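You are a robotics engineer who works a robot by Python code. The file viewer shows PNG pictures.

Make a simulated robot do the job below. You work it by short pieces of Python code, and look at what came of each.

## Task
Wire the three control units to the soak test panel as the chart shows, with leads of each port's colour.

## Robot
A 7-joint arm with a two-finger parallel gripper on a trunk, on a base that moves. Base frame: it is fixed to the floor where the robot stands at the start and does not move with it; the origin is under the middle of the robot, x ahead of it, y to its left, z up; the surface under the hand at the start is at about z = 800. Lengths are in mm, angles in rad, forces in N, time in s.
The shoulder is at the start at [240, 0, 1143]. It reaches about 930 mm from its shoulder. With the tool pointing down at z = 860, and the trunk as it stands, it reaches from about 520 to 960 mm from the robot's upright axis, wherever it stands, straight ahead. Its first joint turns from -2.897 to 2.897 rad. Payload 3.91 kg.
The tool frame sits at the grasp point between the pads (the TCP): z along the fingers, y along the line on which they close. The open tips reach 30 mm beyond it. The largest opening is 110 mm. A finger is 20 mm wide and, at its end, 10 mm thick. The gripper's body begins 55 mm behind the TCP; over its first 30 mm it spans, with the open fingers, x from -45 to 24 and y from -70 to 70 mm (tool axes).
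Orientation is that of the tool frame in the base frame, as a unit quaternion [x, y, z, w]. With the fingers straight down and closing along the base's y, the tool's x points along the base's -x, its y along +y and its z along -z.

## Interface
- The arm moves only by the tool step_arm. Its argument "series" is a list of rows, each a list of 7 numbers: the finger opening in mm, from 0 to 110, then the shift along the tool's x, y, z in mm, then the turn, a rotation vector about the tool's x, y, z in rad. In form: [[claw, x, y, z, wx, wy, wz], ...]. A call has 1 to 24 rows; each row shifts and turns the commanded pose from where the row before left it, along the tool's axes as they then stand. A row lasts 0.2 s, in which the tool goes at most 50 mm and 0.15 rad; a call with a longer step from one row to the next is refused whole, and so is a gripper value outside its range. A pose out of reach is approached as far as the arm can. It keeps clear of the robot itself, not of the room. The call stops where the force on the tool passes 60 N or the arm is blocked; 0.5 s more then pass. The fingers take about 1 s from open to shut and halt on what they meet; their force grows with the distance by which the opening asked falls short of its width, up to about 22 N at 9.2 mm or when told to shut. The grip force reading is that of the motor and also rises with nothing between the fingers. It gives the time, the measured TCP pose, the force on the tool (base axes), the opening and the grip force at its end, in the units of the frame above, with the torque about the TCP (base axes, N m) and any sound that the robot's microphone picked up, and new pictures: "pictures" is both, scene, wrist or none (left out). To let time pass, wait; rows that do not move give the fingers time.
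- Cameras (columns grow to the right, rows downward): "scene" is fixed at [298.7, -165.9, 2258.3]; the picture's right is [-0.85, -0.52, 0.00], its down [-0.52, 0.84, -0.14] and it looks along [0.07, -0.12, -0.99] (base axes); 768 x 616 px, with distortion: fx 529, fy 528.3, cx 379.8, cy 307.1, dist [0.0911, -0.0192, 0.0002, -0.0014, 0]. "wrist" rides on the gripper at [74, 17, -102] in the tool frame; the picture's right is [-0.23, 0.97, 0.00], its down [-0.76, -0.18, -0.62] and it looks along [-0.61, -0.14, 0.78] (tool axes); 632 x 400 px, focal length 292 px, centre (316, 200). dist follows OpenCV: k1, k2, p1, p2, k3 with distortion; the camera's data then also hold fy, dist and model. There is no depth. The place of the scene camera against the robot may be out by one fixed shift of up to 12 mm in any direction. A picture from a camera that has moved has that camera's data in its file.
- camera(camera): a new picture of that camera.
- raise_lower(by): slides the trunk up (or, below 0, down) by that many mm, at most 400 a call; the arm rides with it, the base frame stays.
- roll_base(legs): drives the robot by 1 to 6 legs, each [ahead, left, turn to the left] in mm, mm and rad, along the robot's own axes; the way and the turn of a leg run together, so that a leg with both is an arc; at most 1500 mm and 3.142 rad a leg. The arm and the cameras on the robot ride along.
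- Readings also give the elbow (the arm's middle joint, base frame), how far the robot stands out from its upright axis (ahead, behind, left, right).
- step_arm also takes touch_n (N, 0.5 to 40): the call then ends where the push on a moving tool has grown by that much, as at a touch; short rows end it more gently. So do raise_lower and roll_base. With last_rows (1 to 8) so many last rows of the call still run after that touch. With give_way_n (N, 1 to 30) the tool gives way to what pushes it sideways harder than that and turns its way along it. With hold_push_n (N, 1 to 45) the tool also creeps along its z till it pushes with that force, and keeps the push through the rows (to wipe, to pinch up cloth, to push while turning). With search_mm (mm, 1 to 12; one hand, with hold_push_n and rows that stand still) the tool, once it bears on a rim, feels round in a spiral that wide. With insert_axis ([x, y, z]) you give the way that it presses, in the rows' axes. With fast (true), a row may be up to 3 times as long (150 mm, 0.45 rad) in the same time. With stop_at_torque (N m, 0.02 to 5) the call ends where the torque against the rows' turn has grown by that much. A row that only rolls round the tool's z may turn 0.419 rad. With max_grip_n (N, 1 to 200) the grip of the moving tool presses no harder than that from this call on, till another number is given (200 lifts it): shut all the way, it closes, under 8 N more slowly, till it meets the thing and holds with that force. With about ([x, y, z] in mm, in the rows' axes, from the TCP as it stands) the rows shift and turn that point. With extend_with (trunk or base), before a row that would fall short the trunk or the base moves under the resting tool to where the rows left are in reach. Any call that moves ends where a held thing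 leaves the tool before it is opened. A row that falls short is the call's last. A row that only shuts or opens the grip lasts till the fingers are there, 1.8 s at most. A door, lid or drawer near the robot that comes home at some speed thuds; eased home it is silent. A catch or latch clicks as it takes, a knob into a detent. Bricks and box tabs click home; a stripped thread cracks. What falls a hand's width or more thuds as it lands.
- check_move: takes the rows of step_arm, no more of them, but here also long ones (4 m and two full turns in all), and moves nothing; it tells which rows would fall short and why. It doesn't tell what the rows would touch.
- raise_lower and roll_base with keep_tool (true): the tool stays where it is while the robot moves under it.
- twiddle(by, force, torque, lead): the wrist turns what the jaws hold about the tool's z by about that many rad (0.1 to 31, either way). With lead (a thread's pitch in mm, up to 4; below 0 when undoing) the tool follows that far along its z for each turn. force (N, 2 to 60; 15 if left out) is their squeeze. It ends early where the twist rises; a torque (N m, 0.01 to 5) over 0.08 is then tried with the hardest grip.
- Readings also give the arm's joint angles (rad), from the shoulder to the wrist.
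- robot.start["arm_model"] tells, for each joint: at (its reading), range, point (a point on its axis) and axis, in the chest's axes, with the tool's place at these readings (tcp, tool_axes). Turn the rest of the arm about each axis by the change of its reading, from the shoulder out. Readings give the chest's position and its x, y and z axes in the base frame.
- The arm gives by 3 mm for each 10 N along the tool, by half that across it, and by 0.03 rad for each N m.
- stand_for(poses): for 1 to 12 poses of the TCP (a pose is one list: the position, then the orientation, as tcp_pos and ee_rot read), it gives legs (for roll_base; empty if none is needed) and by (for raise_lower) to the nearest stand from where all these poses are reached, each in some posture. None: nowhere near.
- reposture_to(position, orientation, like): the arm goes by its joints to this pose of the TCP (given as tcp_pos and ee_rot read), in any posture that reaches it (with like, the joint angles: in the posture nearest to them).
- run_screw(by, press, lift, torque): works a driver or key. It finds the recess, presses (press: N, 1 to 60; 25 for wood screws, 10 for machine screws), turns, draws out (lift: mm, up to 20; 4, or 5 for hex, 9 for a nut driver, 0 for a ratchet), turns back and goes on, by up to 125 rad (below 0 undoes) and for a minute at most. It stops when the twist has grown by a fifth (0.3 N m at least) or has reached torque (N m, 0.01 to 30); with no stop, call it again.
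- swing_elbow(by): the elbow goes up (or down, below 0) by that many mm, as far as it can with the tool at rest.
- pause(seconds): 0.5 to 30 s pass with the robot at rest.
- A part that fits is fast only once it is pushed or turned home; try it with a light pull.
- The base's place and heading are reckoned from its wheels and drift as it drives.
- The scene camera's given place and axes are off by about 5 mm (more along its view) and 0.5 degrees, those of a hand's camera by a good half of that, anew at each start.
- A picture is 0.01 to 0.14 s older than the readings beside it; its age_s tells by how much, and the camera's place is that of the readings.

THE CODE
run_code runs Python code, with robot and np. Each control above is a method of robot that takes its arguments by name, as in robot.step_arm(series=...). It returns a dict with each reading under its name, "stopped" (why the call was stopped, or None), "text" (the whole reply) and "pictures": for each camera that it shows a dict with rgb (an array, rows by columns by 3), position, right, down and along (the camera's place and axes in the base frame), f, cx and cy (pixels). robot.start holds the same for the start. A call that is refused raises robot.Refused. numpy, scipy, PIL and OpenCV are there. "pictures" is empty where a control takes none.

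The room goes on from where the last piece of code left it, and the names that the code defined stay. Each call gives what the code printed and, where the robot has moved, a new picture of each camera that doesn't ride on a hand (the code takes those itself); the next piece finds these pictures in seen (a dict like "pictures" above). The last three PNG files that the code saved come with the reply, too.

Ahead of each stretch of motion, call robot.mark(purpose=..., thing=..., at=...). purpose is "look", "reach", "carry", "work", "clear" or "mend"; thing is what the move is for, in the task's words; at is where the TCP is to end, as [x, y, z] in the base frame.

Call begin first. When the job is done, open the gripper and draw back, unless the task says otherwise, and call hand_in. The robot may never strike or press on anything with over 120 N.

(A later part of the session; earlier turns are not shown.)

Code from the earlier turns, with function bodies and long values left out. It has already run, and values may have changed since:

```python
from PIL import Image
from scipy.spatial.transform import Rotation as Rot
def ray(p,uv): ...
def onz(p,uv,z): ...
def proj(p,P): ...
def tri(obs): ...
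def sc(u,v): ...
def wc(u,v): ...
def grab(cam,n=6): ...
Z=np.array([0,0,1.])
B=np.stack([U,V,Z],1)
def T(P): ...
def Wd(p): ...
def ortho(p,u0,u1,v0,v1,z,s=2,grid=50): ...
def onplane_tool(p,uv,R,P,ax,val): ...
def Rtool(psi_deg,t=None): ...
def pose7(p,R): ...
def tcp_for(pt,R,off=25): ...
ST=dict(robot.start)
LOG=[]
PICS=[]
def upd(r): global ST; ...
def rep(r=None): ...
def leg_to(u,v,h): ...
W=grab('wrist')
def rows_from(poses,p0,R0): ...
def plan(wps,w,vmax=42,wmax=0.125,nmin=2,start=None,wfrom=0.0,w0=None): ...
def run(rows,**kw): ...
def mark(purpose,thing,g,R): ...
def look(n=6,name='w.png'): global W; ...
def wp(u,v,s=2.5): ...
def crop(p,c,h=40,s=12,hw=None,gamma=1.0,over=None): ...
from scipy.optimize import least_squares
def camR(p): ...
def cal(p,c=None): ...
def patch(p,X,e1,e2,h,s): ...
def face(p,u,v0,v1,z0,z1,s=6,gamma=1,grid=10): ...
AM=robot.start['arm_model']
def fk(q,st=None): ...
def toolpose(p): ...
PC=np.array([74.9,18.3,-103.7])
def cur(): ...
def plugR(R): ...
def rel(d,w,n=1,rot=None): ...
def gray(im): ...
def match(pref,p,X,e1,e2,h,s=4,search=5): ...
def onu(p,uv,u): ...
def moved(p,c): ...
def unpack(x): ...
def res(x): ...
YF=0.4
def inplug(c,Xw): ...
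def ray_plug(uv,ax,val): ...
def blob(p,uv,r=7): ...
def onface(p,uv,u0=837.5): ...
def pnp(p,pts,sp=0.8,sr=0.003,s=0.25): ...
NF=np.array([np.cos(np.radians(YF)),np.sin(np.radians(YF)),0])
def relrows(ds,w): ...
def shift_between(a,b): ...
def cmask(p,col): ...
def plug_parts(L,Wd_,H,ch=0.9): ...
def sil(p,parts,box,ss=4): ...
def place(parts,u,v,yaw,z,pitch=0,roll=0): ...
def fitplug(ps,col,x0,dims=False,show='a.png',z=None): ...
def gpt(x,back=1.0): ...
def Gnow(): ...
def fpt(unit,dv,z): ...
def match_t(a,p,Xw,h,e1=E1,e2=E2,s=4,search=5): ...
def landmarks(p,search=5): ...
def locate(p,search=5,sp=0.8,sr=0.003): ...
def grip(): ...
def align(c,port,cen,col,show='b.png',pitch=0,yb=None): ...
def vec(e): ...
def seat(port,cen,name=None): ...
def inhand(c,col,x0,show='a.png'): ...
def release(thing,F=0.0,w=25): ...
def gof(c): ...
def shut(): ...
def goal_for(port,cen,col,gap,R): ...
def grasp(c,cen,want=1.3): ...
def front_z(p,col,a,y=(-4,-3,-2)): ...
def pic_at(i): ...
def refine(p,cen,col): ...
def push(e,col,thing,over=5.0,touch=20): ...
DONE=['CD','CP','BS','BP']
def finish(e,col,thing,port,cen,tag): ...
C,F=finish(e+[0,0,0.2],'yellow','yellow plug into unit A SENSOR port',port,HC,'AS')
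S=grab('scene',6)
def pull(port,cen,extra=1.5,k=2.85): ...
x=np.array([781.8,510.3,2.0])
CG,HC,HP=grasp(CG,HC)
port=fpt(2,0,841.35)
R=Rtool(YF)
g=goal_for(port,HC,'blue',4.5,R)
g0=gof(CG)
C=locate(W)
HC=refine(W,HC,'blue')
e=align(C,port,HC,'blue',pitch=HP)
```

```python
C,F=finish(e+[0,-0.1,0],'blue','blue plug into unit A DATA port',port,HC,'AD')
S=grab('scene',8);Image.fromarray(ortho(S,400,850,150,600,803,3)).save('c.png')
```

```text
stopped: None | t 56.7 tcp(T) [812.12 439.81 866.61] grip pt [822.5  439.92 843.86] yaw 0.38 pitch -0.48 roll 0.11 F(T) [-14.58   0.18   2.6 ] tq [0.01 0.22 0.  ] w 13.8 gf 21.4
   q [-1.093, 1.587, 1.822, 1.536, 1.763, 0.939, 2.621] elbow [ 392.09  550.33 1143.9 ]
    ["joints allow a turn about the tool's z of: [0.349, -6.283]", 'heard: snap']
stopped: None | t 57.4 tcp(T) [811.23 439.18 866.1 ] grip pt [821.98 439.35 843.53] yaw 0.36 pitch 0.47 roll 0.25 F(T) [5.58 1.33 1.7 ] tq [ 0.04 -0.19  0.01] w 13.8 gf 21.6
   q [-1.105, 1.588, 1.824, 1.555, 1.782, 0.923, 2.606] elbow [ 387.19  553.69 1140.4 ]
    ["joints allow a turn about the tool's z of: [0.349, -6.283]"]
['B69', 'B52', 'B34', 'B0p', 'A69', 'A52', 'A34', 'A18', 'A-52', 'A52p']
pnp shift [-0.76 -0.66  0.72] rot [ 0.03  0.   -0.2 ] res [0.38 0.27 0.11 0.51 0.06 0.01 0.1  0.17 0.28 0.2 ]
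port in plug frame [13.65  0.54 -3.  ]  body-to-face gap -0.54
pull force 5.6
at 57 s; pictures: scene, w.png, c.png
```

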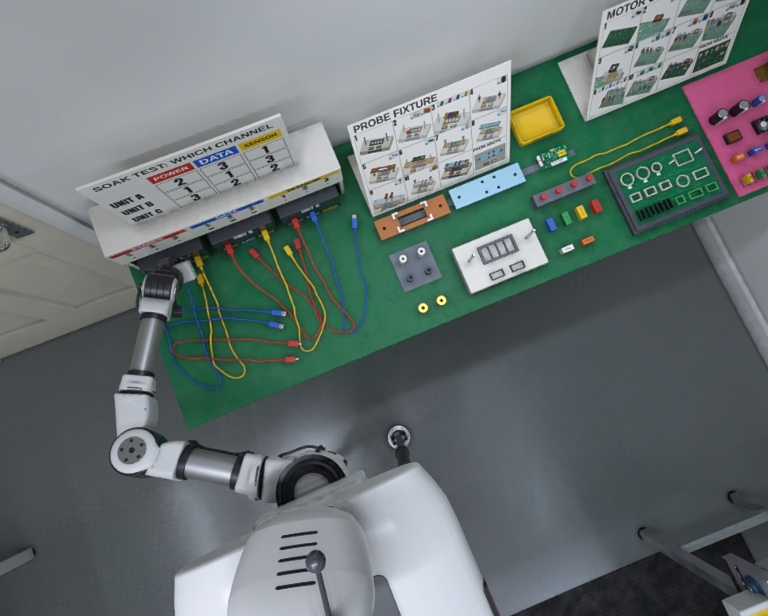

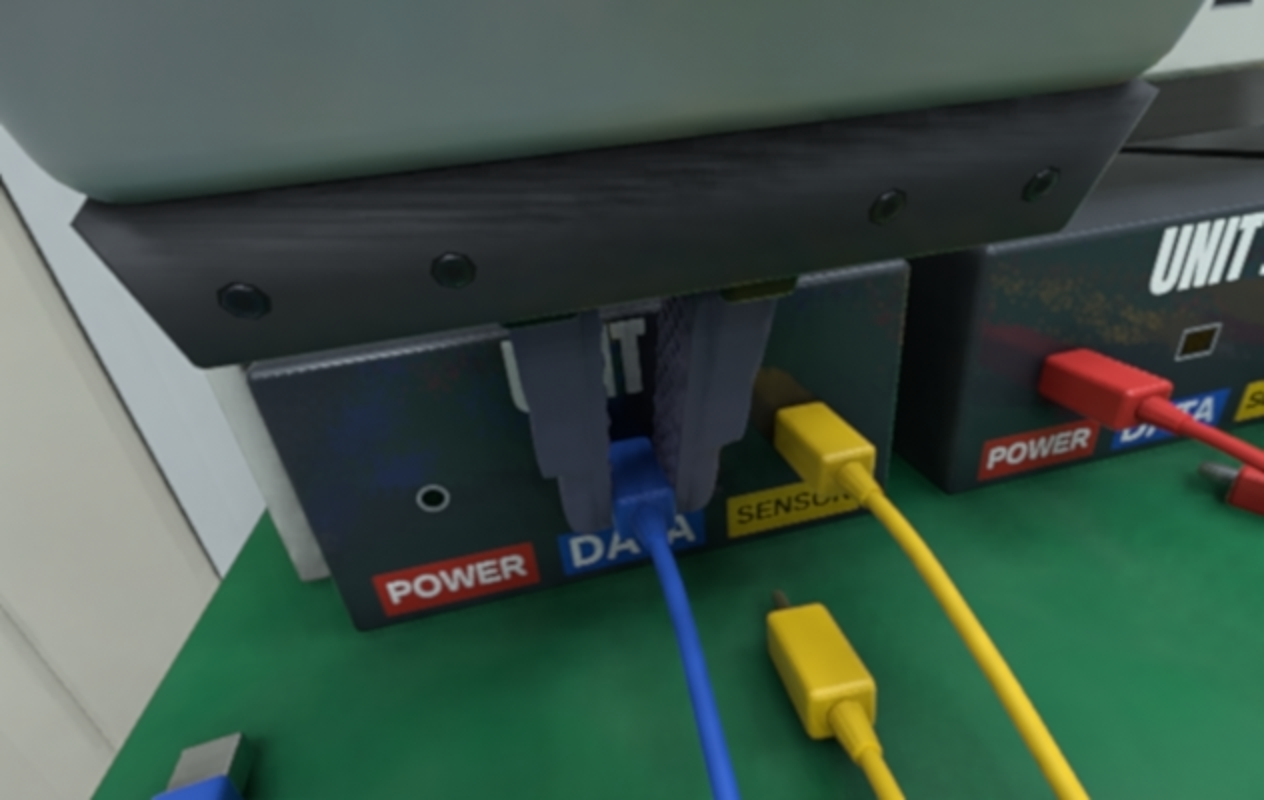

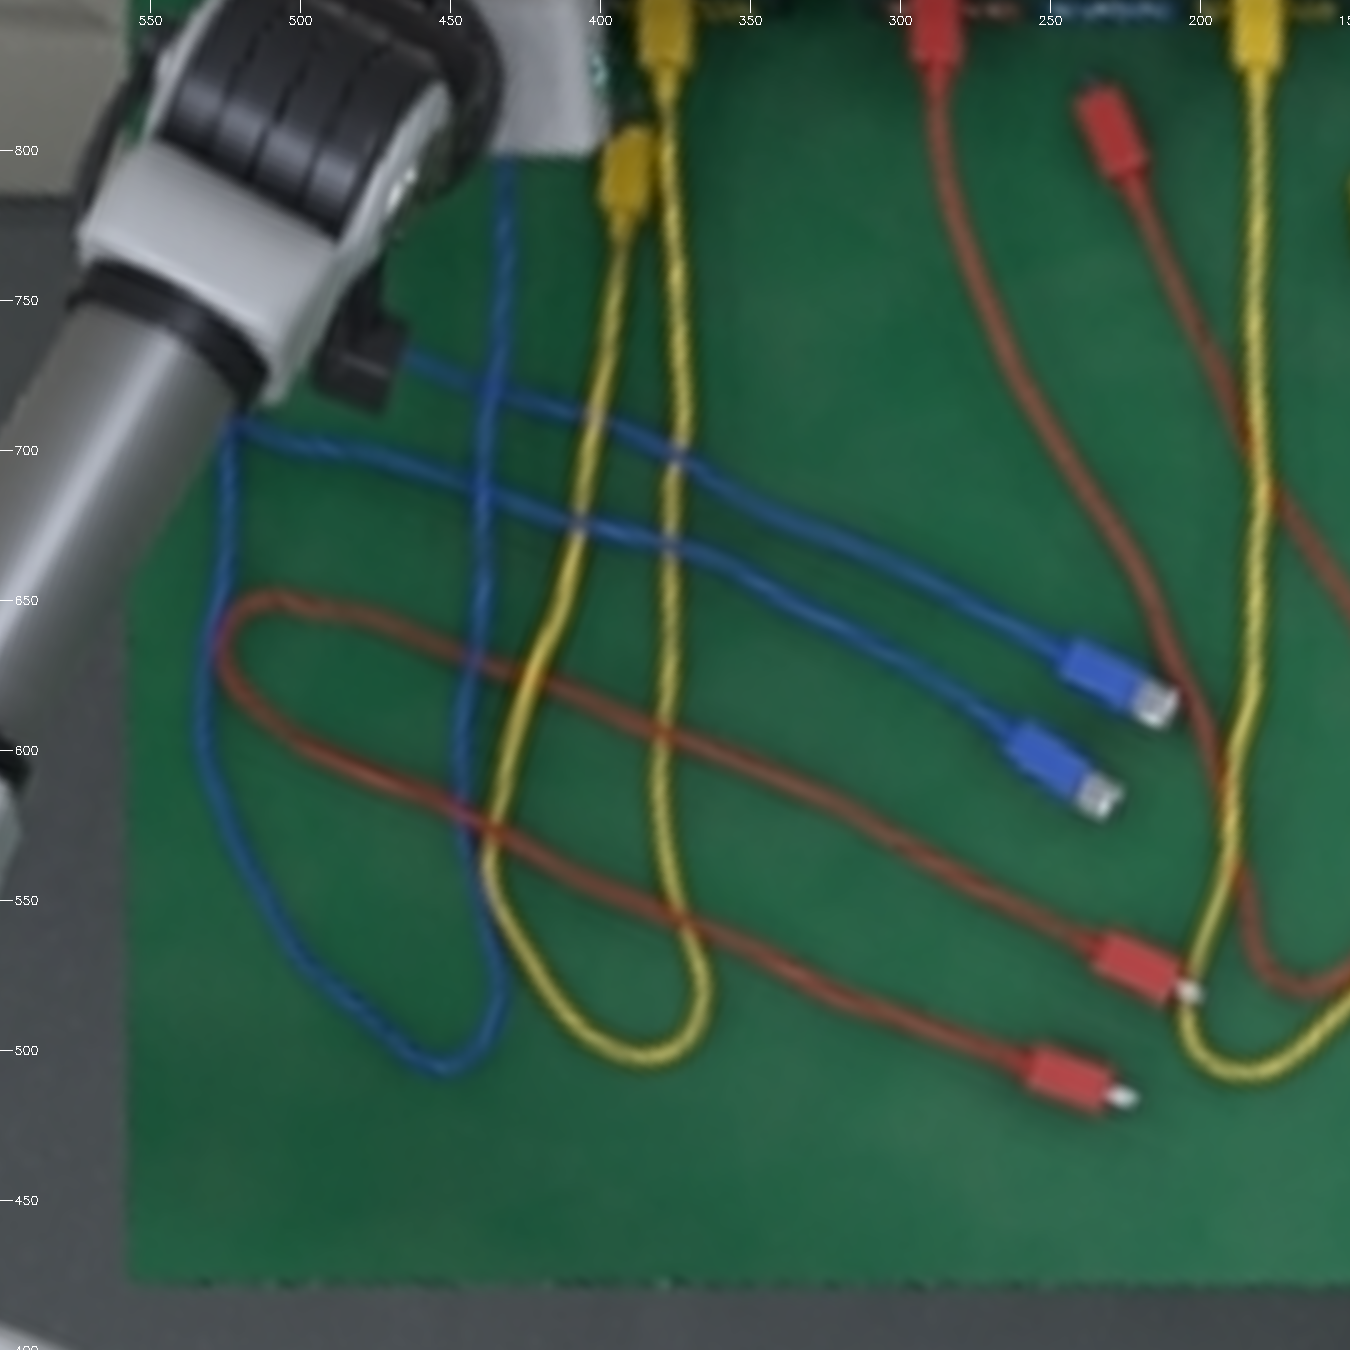

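```python
QL=np.array(AM['range'])
def chain(q,st=None):
    st=st or ST;R=np.eye(3);t=np.zeros(3);pts=[]
    Cc=np.array(st['chest axes']).T;c0=np.array(st['chest position'])
    for i in range(7):
        a=np.array(AM['axis'][i]);a=a/np.linalg.norm(a);p=np.array(AM['point'][i]);pts.append(c0+Cc@(R@p+t))
        Ri=Rot.from_rotvec(a*(q[i]-AM['at'][i])).as_matrix();t=t+R@(p-Ri@p);R=R@Ri
    return np.array(pts)
def ik(P,R,q0,ez=None,st=None):
    def f(q):
        p,r=fk(q,st);o=[(p-P)/2,Rot.from_matrix(R.T@r).as_rotvec()*200,(q-q0)*0.05]
        if ez is not None: o.append([(chain(q,st)[3][2]-ez)/60])
        return np.concatenate(o)
    s=least_squares(f,np.clip(q0,QL[:,0]+.01,QL[:,1]-.01),bounds=(QL[:,0],QL[:,1]));return s.x,np.linalg.norm(fk(s.x,st)[0]-P)
print('scene->map',T(onz(S,proj(S,Wd((791,391,803)))[0],808)))
q=np.array(ST['joint angles'])
Ra=Rtool(-5);ga=(700,400,930);qa,err=ik(tcp_for(ga,Ra),Ra,q,1170);print(qa,err)
qf=qa.copy();qf[4]-=np.pi;qf[5]*=-1;qf[6]-=np.pi
Rb=Rtool(-106);gb=(492,290,900);qb,err=ik(tcp_for(gb,Rb),Rb,qf,1200);print(qb,err,T(chain(qb)[3]))
for s in np.linspace(0,1,9):
    qq=qa+(qb-qa)*s;p,r=fk(qq);print('%.2f'%s,T(p+30*r[:,2]),T(p+r@PC),T(chain(qq)[3]))
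for g_,ps in [((484,262,810),-106),((560,330,880),-70),((700,450,880),-25),((822,491,845),0),((850,-14,920),0),((850,500,920),0)]:
    R_=Rtool(ps);qq,err=ik(tcp_for(g_,R_),R_,qb,1160);print(g_,qq,round(err,1))
```

```text
scene->map [789.45 389.84 808.  ]
[-1.4   1.65  1.63  2.06  1.78  1.11  2.53] 2.7420515116758254e-05
[-1.54  1.75  1.76  2.34 -1.99 -1.14  1.23] 6.522643469348638e-05 [ 242.57  598.21 1199.96]
0.00 [702.11 399.82 925.47] [ 579.79  428.89 1014.99] [ 293.36  592.5  1170.01]
0.12 [680.04 290.78 948.65] [ 559.58  349.15 1025.46] [ 287.08  593.74 1173.76]
0.25 [ 680.72  225.11 1010.77] [ 557.06  289.91 1076.55] [ 280.78  594.83 1177.51]
0.38 [ 707.6   215.53 1068.06] [ 582.51  272.46 1138.27] [ 274.45  595.78 1181.26]
0.50 [ 741.61  249.4  1081.77] [ 626.8   297.82 1172.85] [ 268.1   596.57 1185.01]
0.62 [ 751.15  296.56 1040.23] [ 664.24  346.72 1157.5 ] [ 261.73  597.21 1188.75]
0.75 [710.49 325.69 965.9 ] [ 667.17  391.23 1098.75] [ 255.35  597.69 1192.49]
0.88 [616.17 320.57 903.53] [ 623.13  410.69 1028.63] [ 248.96  598.03 1196.23]
1.00 [491.42 287.97 895.47] [543.29 402.49 984.99] [ 242.57  598.21 1199.96]
(484, 262, 810) [-1.42  1.66  2.01  2.33 -1.75 -0.97  1.14] 0.0
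(560, 330, 880) [-1.59  1.64  1.77  2.25 -1.77 -1.02  0.68] 0.0
(700, 450, 880) [-1.45  1.64  1.76  1.88 -1.59 -0.93  0.04] 0.0
(822, 491, 845) [-1.12  1.65  1.89  1.46 -1.53 -0.84 -0.37] 0.0
(850, -14, 920) [-0.21  1.63  1.68  1.35 -1.25 -1.29 -1.19] 0.0
(850, 500, 920) [-1.09  1.63  1.68  1.35 -1.54 -1.05 -0.27] 0.0
at 57 s; pictures: none, as the robot has not moved
```

```python
C=release('blue plug in unit A DATA port',F)
g0=gof(C);Ra=Rtool(-5);ga=(715,410,925)
mark('clear','blue plug in unit A DATA port',ga,Ra)
r=run(plan([(g0+[-12,0,24],Rtool(YF)),(ga,Ra)],25,vmax=40,start=toolpose(C)));look(name=None);CA=locate(W)
Rb=Rtool(-106);gb=(488,283,880)
q=np.array(ST['joint angles']);qf=q.copy();qf[4]-=np.pi;qf[5]*=-1;qf[6]-=np.pi
qb,err=ik(tcp_for(gb,Rb),Rb,qf,1180);print(qb,err)
mark('reach','red lead for unit A',gb,Rb)
p7=pose7(tcp_for(gb,Rb),Rb)
r=upd(robot.reposture_to(position=p7[:3],orientation=p7[3:],like=[float(k) for k in qb]));rep(r);look()
Image.fromarray(CA['rgb']).rotate(180).resize((1264,800),Image.BICUBIC).save('a.png')
```

```text
['B69', 'B52', 'B34', 'B0p', 'A69', 'A52', 'A34', 'A18', 'A-52', 'A52p']
pnp shift [ 0.35 -1.9   1.81] rot [ 0.02 -0.04 -0.24] res [0.37 0.24 0.13 0.65 0.07 0.04 0.03 0.29 0.32 0.11]
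stopped: None | t 60.0 tcp(T) [706.24 411.6  948.34] grip pt [716.68 410.68 925.65] yaw -4.52 pitch -0.21 roll -0.24 F(T) [0.16 0.98 0.3 ] tq [0.   0.03 0.01] w 24.9 gf 0.1
   q [-1.363, 1.737, 1.707, 1.984, 1.709, 1.007, 2.55] elbow [ 301.74  588.1  1201.7 ]
    ["joints allow a turn about the tool's z of: [0.349, -6.109]"]
['B-17', 'B0p', 'A69', 'A52', 'A34', 'A18', 'A-17', 'A52p']
pnp shift [ 0.19 -0.49  0.05] rot [-0.05 -0.07 -0.26] res [0.02 0.11 0.08 0.05 0.08 0.04 0.16 0.11]
[-1.53  1.69  1.8   2.35 -1.92 -1.13  1.2 ] 6.469254358676463e-05
stopped: None | t 65.2 tcp(T) [488.52 289.97 902.17] grip pt [485.69 279.81 879.5 ] yaw -105.73 pitch -0.04 roll 0.09 F(T) [ 0.48 -0.15  0.6 ] tq [-0.   -0.03  0.06] w 24.9 gf 0.1
   q [-1.539, 1.648, 1.777, 2.347, -1.892, -1.176, 1.18] elbow [ 239.47  602.13 1167.1 ]
at 65 s; pictures: scene, w.png, a.png
```

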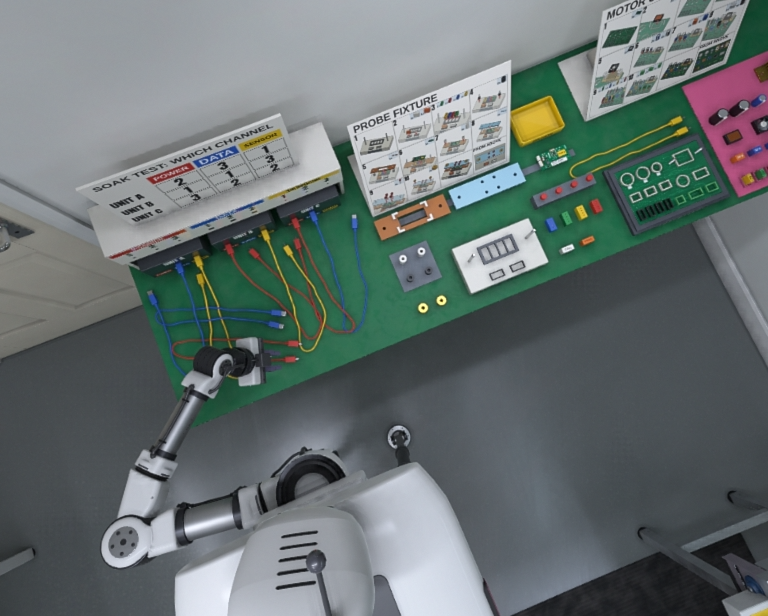

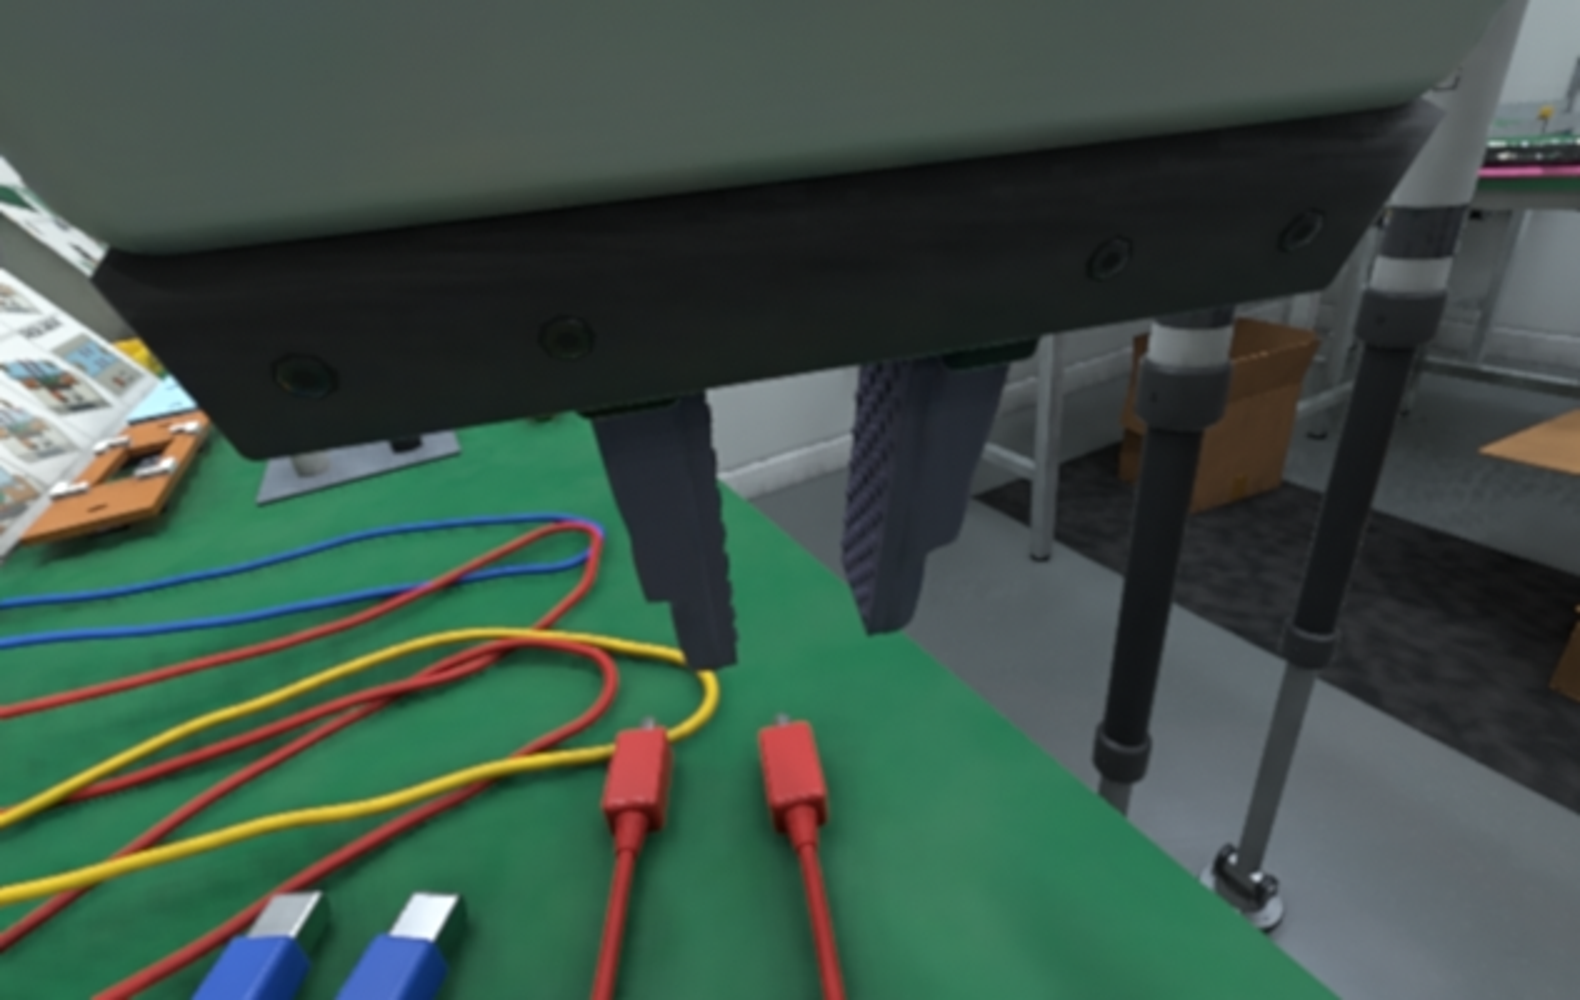

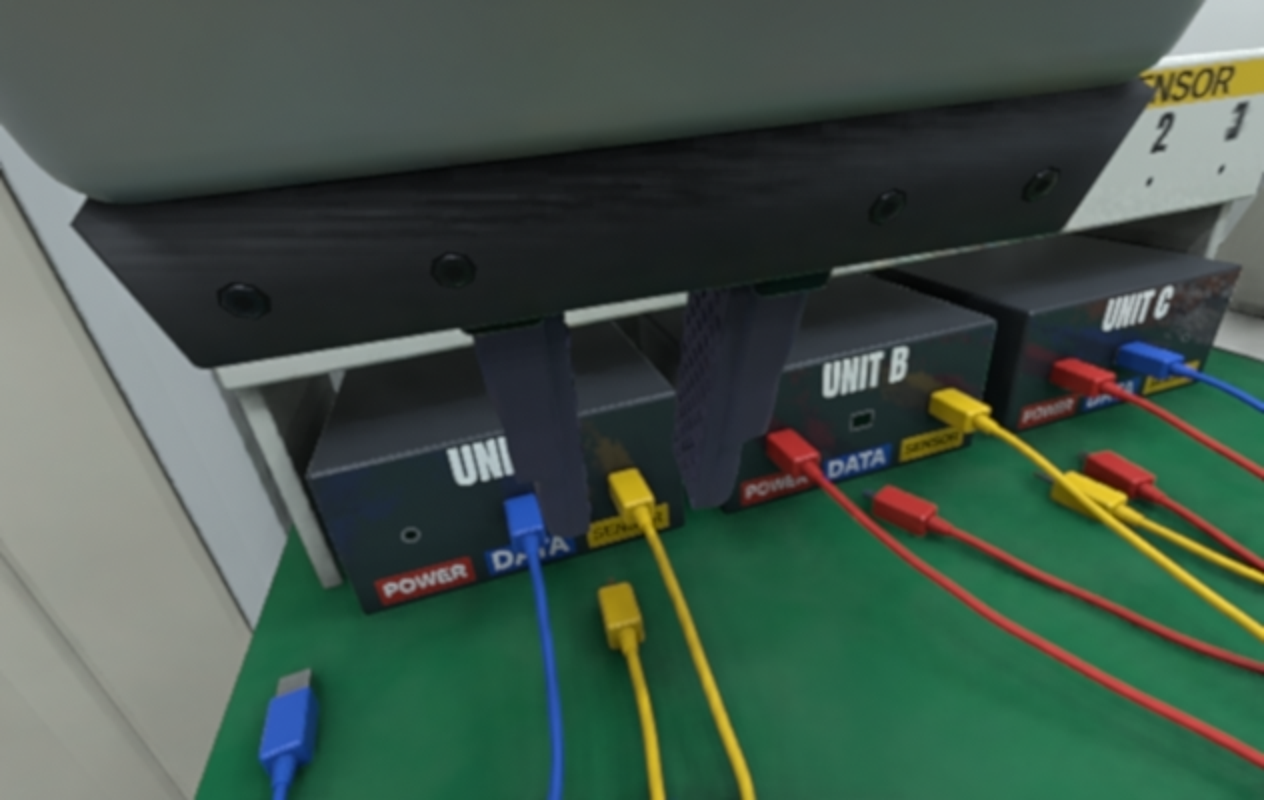

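```python
import io,contextlib
def quiet(f,*a,**k):
    with contextlib.redirect_stdout(io.StringIO()): return f(*a,**k)
rowsE=[]
for p,(Pp,Rp),w in PICS[5:-1]:
    pts,tags=landmarks(p)
    if len(pts)<7: continue
    c=quiet(pnp,p,pts);P,R=toolpose(c);Gt=P+25*R[:,2];Pc,Rc=toolpose(p)
    l=min(LOG,key=lambda l:np.linalg.norm(np.array(l['tcp_pos'])-Pc)+100*np.linalg.norm(Rot.from_matrix(Rot.from_quat(l['ee_rot']).as_matrix().T@Rc).as_rotvec())+abs(l['width']-w)*5)
    Rt=Rot.from_quat(l['ee_rot']).as_matrix();Pf,Rf=fk(l['joint angles'],l)
    rowsE.append(np.r_[T(Gt-Pc-25*Rc[:,2]),T(Gt-l['tcp_pos']-25*Rt[:,2]),T(Gt-Pf-25*Rf[:,2])])
E=np.array(rowsE);print(len(E),'mean',E.mean(0),'\nstd',E.std(0),'\navg3',(E[:,:3]+E[:,3:6]+E[:,6:]).std(0)/3)
def blind(p):
    """camera pose from the three readings together"""
    Pc,Rc=toolpose(p);Rt=Rot.from_quat(ST['ee_rot']).as_matrix();Pf,Rf=fk(ST['joint angles'])
    Gs=np.array([Pc+25*Rc[:,2],ST['tcp_pos']+25*Rt[:,2],Pf+25*Rf[:,2]])+E.mean(0).reshape(3,3)[:,2:]*Z
    print('G readings',Gs@B);dz=(Gs[:,2]*WZ).sum()-(Pc+25*Rc[:,2])[2]
    return moved(p,np.array([0,0,dz,0,0,0]))
cov=np.cov(E[:,2::3].T);WZ=np.linalg.solve(cov,np.ones(3));WZ/=WZ.sum();print(WZ,np.sqrt(WZ@cov@WZ))
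CH=blind(W);xh=fitplug([CH],'red',(482,259,-106));xh2=fitplug([CH],'red',(519,238,-113),show='b.png')
```

```text
31 mean [-0.46 -1.17  0.56  0.67 -2.44 -0.09  0.53 -2.73  0.25] 
std [0.57 0.66 0.65 0.55 0.69 0.7  0.71 0.9  0.46] 
avg3 [0.42 0.56 0.38]
[0.3  0.17 0.53] 0.3688639206050449
G readings [[485.69 279.81 880.06]
 [488.41 282.5  879.76]
 [488.36 283.63 880.51]]
red [ 481.88  256.79 -108.99]
red [ 519.27  234.35 -114.59]
at 65 s; pictures: a.png, b.png
```

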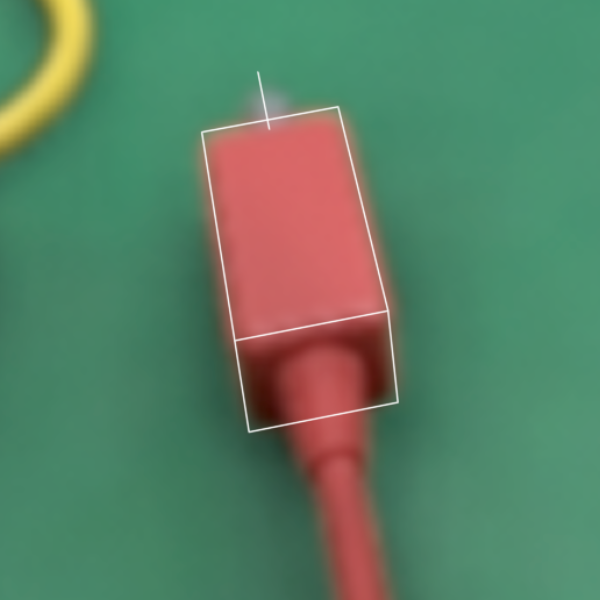

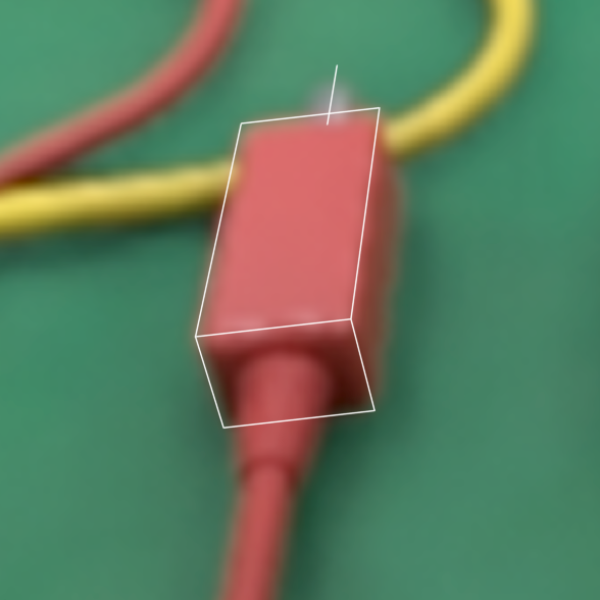

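```python
x=xh.copy();x[2]=-108
g=gpt(x,1.3);R=Rtool(x[2])
mark('reach','red lead for unit A',g,R)
r=run(plan([(g+[0.5,1.5,22],R),(g,R)],25,vmax=25,start=toolpose(CH)));look()
CG=blind(W);HC,HP=inhand(CG,'red',x[:3])
```

```text
stopped: None | t 66.6 tcp(T) [486.48 268.26 831.13] grip pt [483.1  258.24 808.48] yaw -107.97 pitch 0.03 roll -0.31 F(T) [-0.42  0.07  0.8 ] tq [ 0.01 -0.01 -0.02] w 24.9 gf 0.0
   q [-1.456, 1.541, 1.953, 2.313, -1.698, -1.107, 1.154] elbow [ 265.27  599.58 1119.3 ]
    ["joints allow a turn about the tool's z of: [1.745, -4.712]"]
G readings [[483.1  258.24 809.04]
 [484.92 260.57 808.86]
 [485.01 260.72 809.78]]
red [ 482.95  257.95 -108.49]
G [483.1  258.24 809.4 ] in hand centre [ 0.71 -0.04 -3.45] yaw -0.52 pitch -0.03
at 67 s; pictures: scene, w.png, a.png
```

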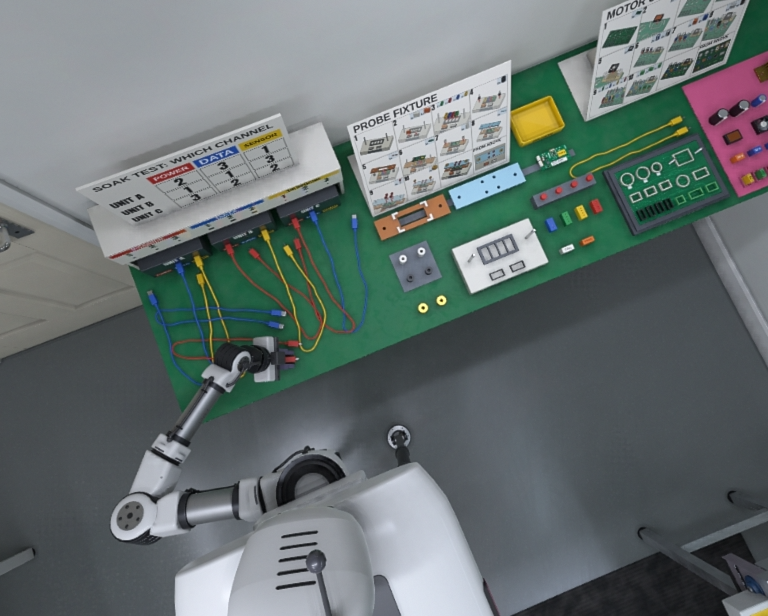

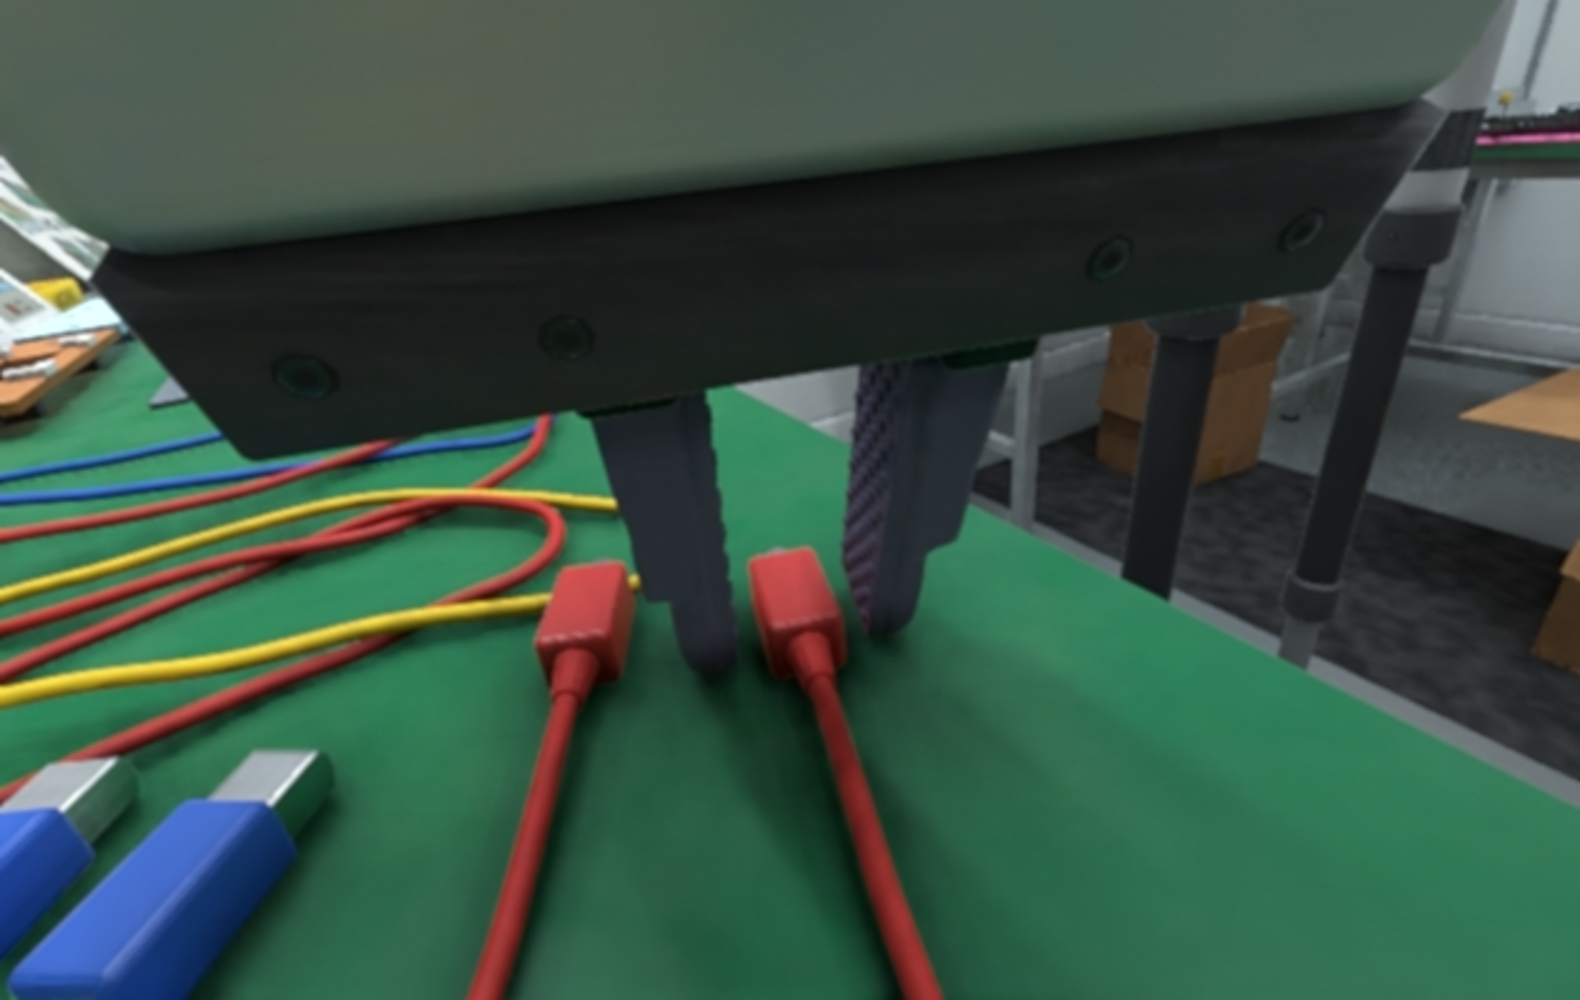

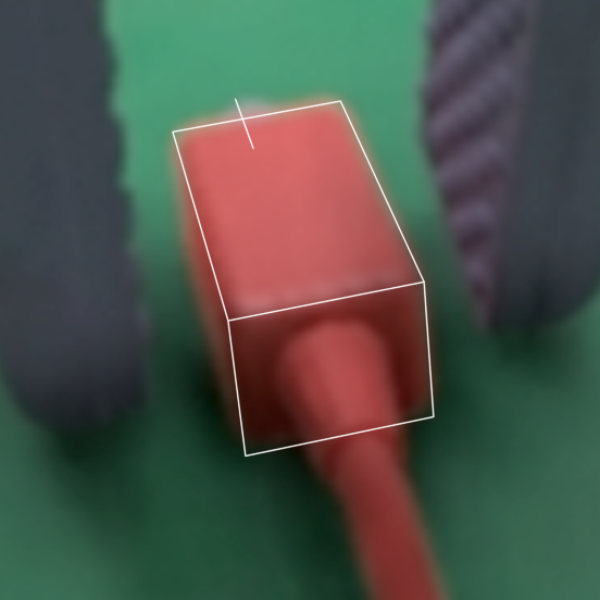

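```python
shut()
port=fpt(2,52,841.35);R=Rtool(YF)
g=goal_for(port,HC,'red',8,R);print(g)
mark('carry','red lead to unit A POWER port',g,R)
g0=gof(CG)
rows=plan([(g0+[6,14,40],Rtool(-100)),((560,375,900),Rtool(-58)),((690,472,888),Rtool(-16)),(g+[-20,0,2],R),(g,R)],0,vmax=40,wmax=0.135,start=toolpose(CG))
print(len(rows),robot.check_move(series=rows[:24])['text'])
r=run(rows);look()
C=locate(W,search=7,sp=2.5);HC=refine(W,HC,'red');e=align(C,port,HC,'red',pitch=HP)
```

```text
width 13.9 grip 21.8 F [-0.22 -0.04 -0.2 ]
[803.26 490.42 844.8 ]
18 every row is in reach
stopped: None | t 71.3 tcp(T) [795.41 491.8  866.76] grip pt [805.96 491.82 844.09] yaw -0.04 pitch -0.05 roll 0.06 F(T) [-0.21 -0.4   0.5 ] tq [-0.01 -0.01  0.  ] w 14.0 gf 22.0
   q [-1.166, 1.651, 1.885, 1.525, -1.496, -0.852, -0.4] elbow [ 367.44  563.21 1159.2 ]
    ["joints allow a turn about the tool's z of: [3.316, -2.618]"]
['B69', 'B34', 'A0', 'A-52']
pnp shift [-0.76 -3.44  1.52] rot [ 0.08 -0.01 -0.15] res [0.27 0.09 0.04 0.19]
height from edge -2.73, from bench -3.45
G [805.17 488.17 845.61] to go (in, left, up): [ 6.1  2.5 -1.5]
at 71 s; pictures: scene, w.png, b.png
```

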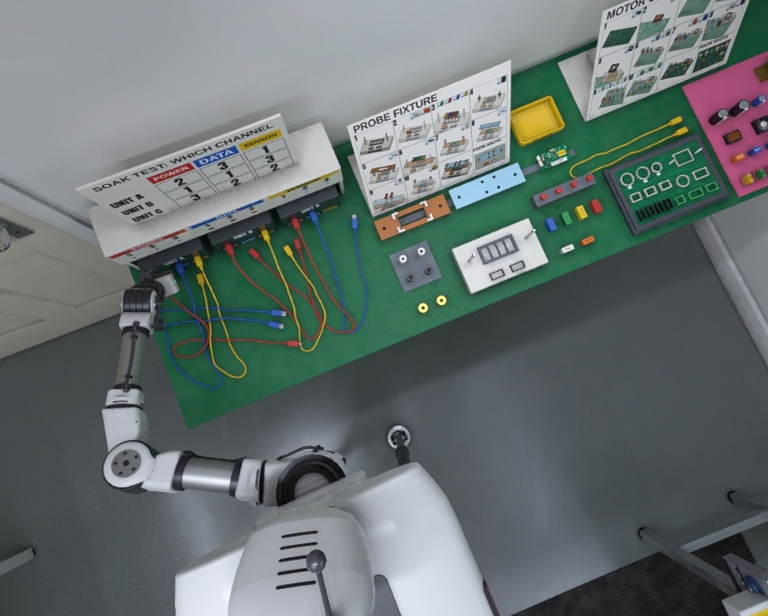

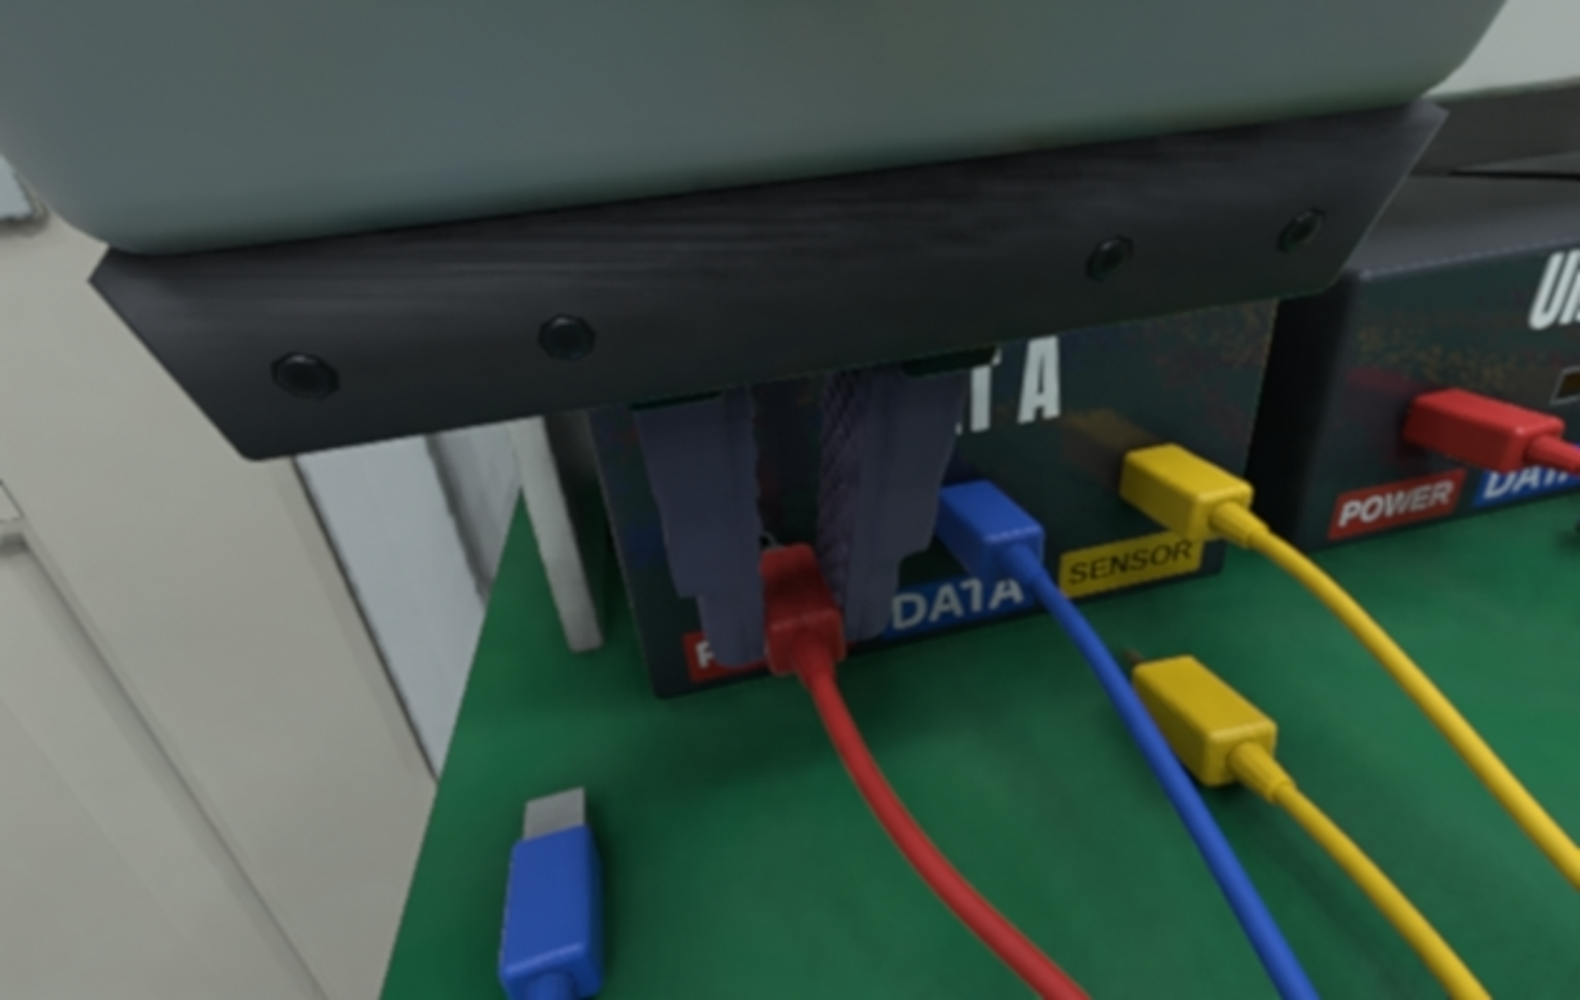

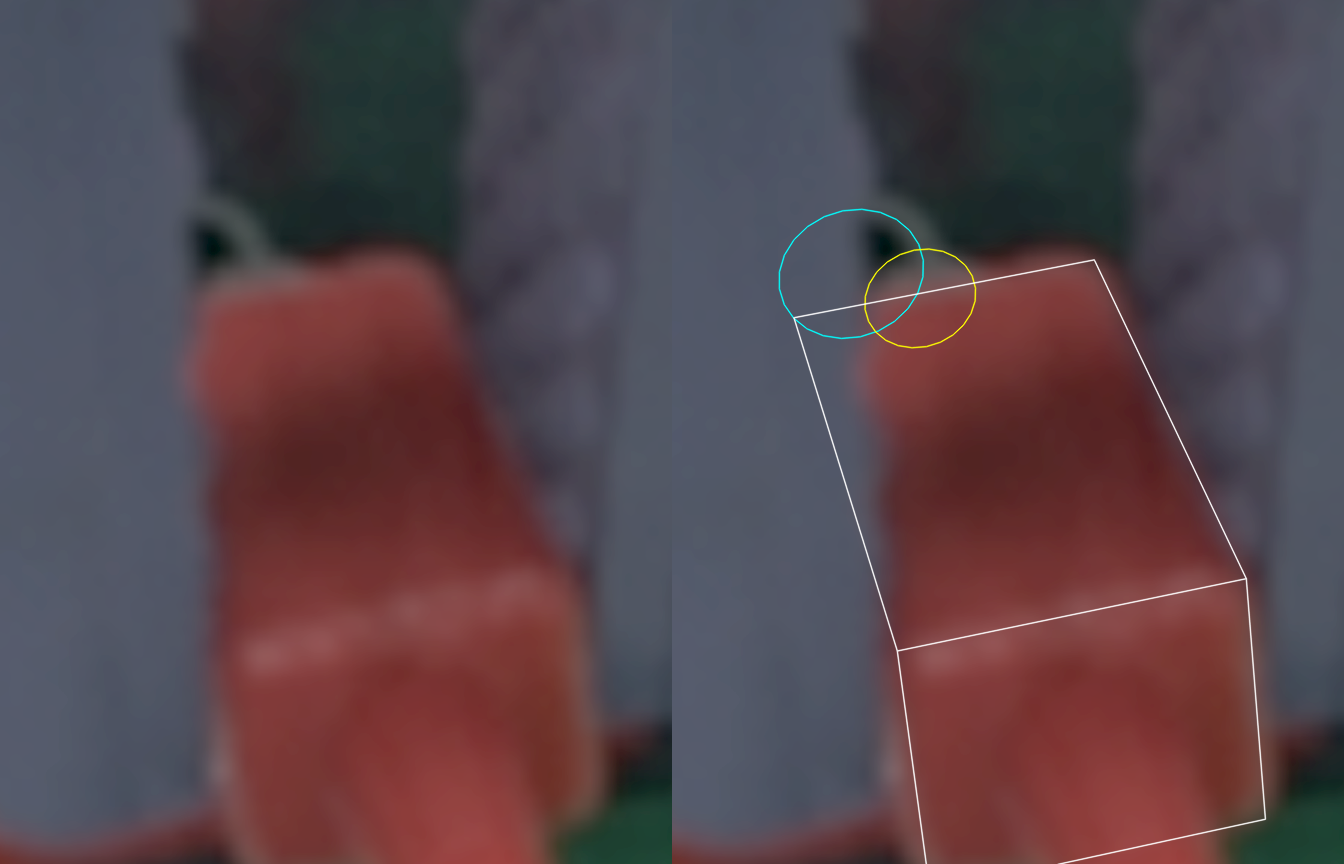

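```python
HC=np.array([1.25,0,-3.05]);e=align(C,port,HC,'red',pitch=HP,show=None)
d=vec([e[0]-2.6,e[1],e[2]])
r=run(relrows([d*0.6,d*0.4],0));look(name=None);C=locate(W,search=7,sp=2.0);e=align(C,port,HC,'red',pitch=HP)
if np.hypot(e[1],e[2])<1.2:
    C,F=finish(e,'red','red plug into unit A POWER port',port,HC,'AP')
S=grab('scene',8);Image.fromarray(ortho(S,380,1000,-200,650,803,1.8)).save('c.png')
```

```text
G [805.17 488.17 845.61] to go (in, left, up): [ 5.56  2.5  -1.18]
stopped: None | t 71.8 tcp(T) [797.72 493.16 868.24] grip pt [808.33 493.23 845.6 ] yaw -0.01 pitch 0.12 roll 0.19 F(T) [0.18 1.12 0.  ] tq [0.   0.   0.01] w 13.9 gf 22.2
   q [-1.159, 1.648, 1.881, 1.508, -1.501, -0.853, -0.386] elbow [ 371.39  562.37 1158.1 ]
    ["joints allow a turn about the tool's z of: [3.316, -2.618]"]
['B69', 'B34', 'A0', 'A-52']
pnp shift [-0.   -2.96  0.66] rot [ 0.04 -0.01 -0.12] res [0.24 0.07 0.08 0.21]
G [808.31 490.06 846.27] to go (in, left, up): [ 2.41  0.6  -1.91]
at 72 s; pictures: scene, b.png, c.png
```

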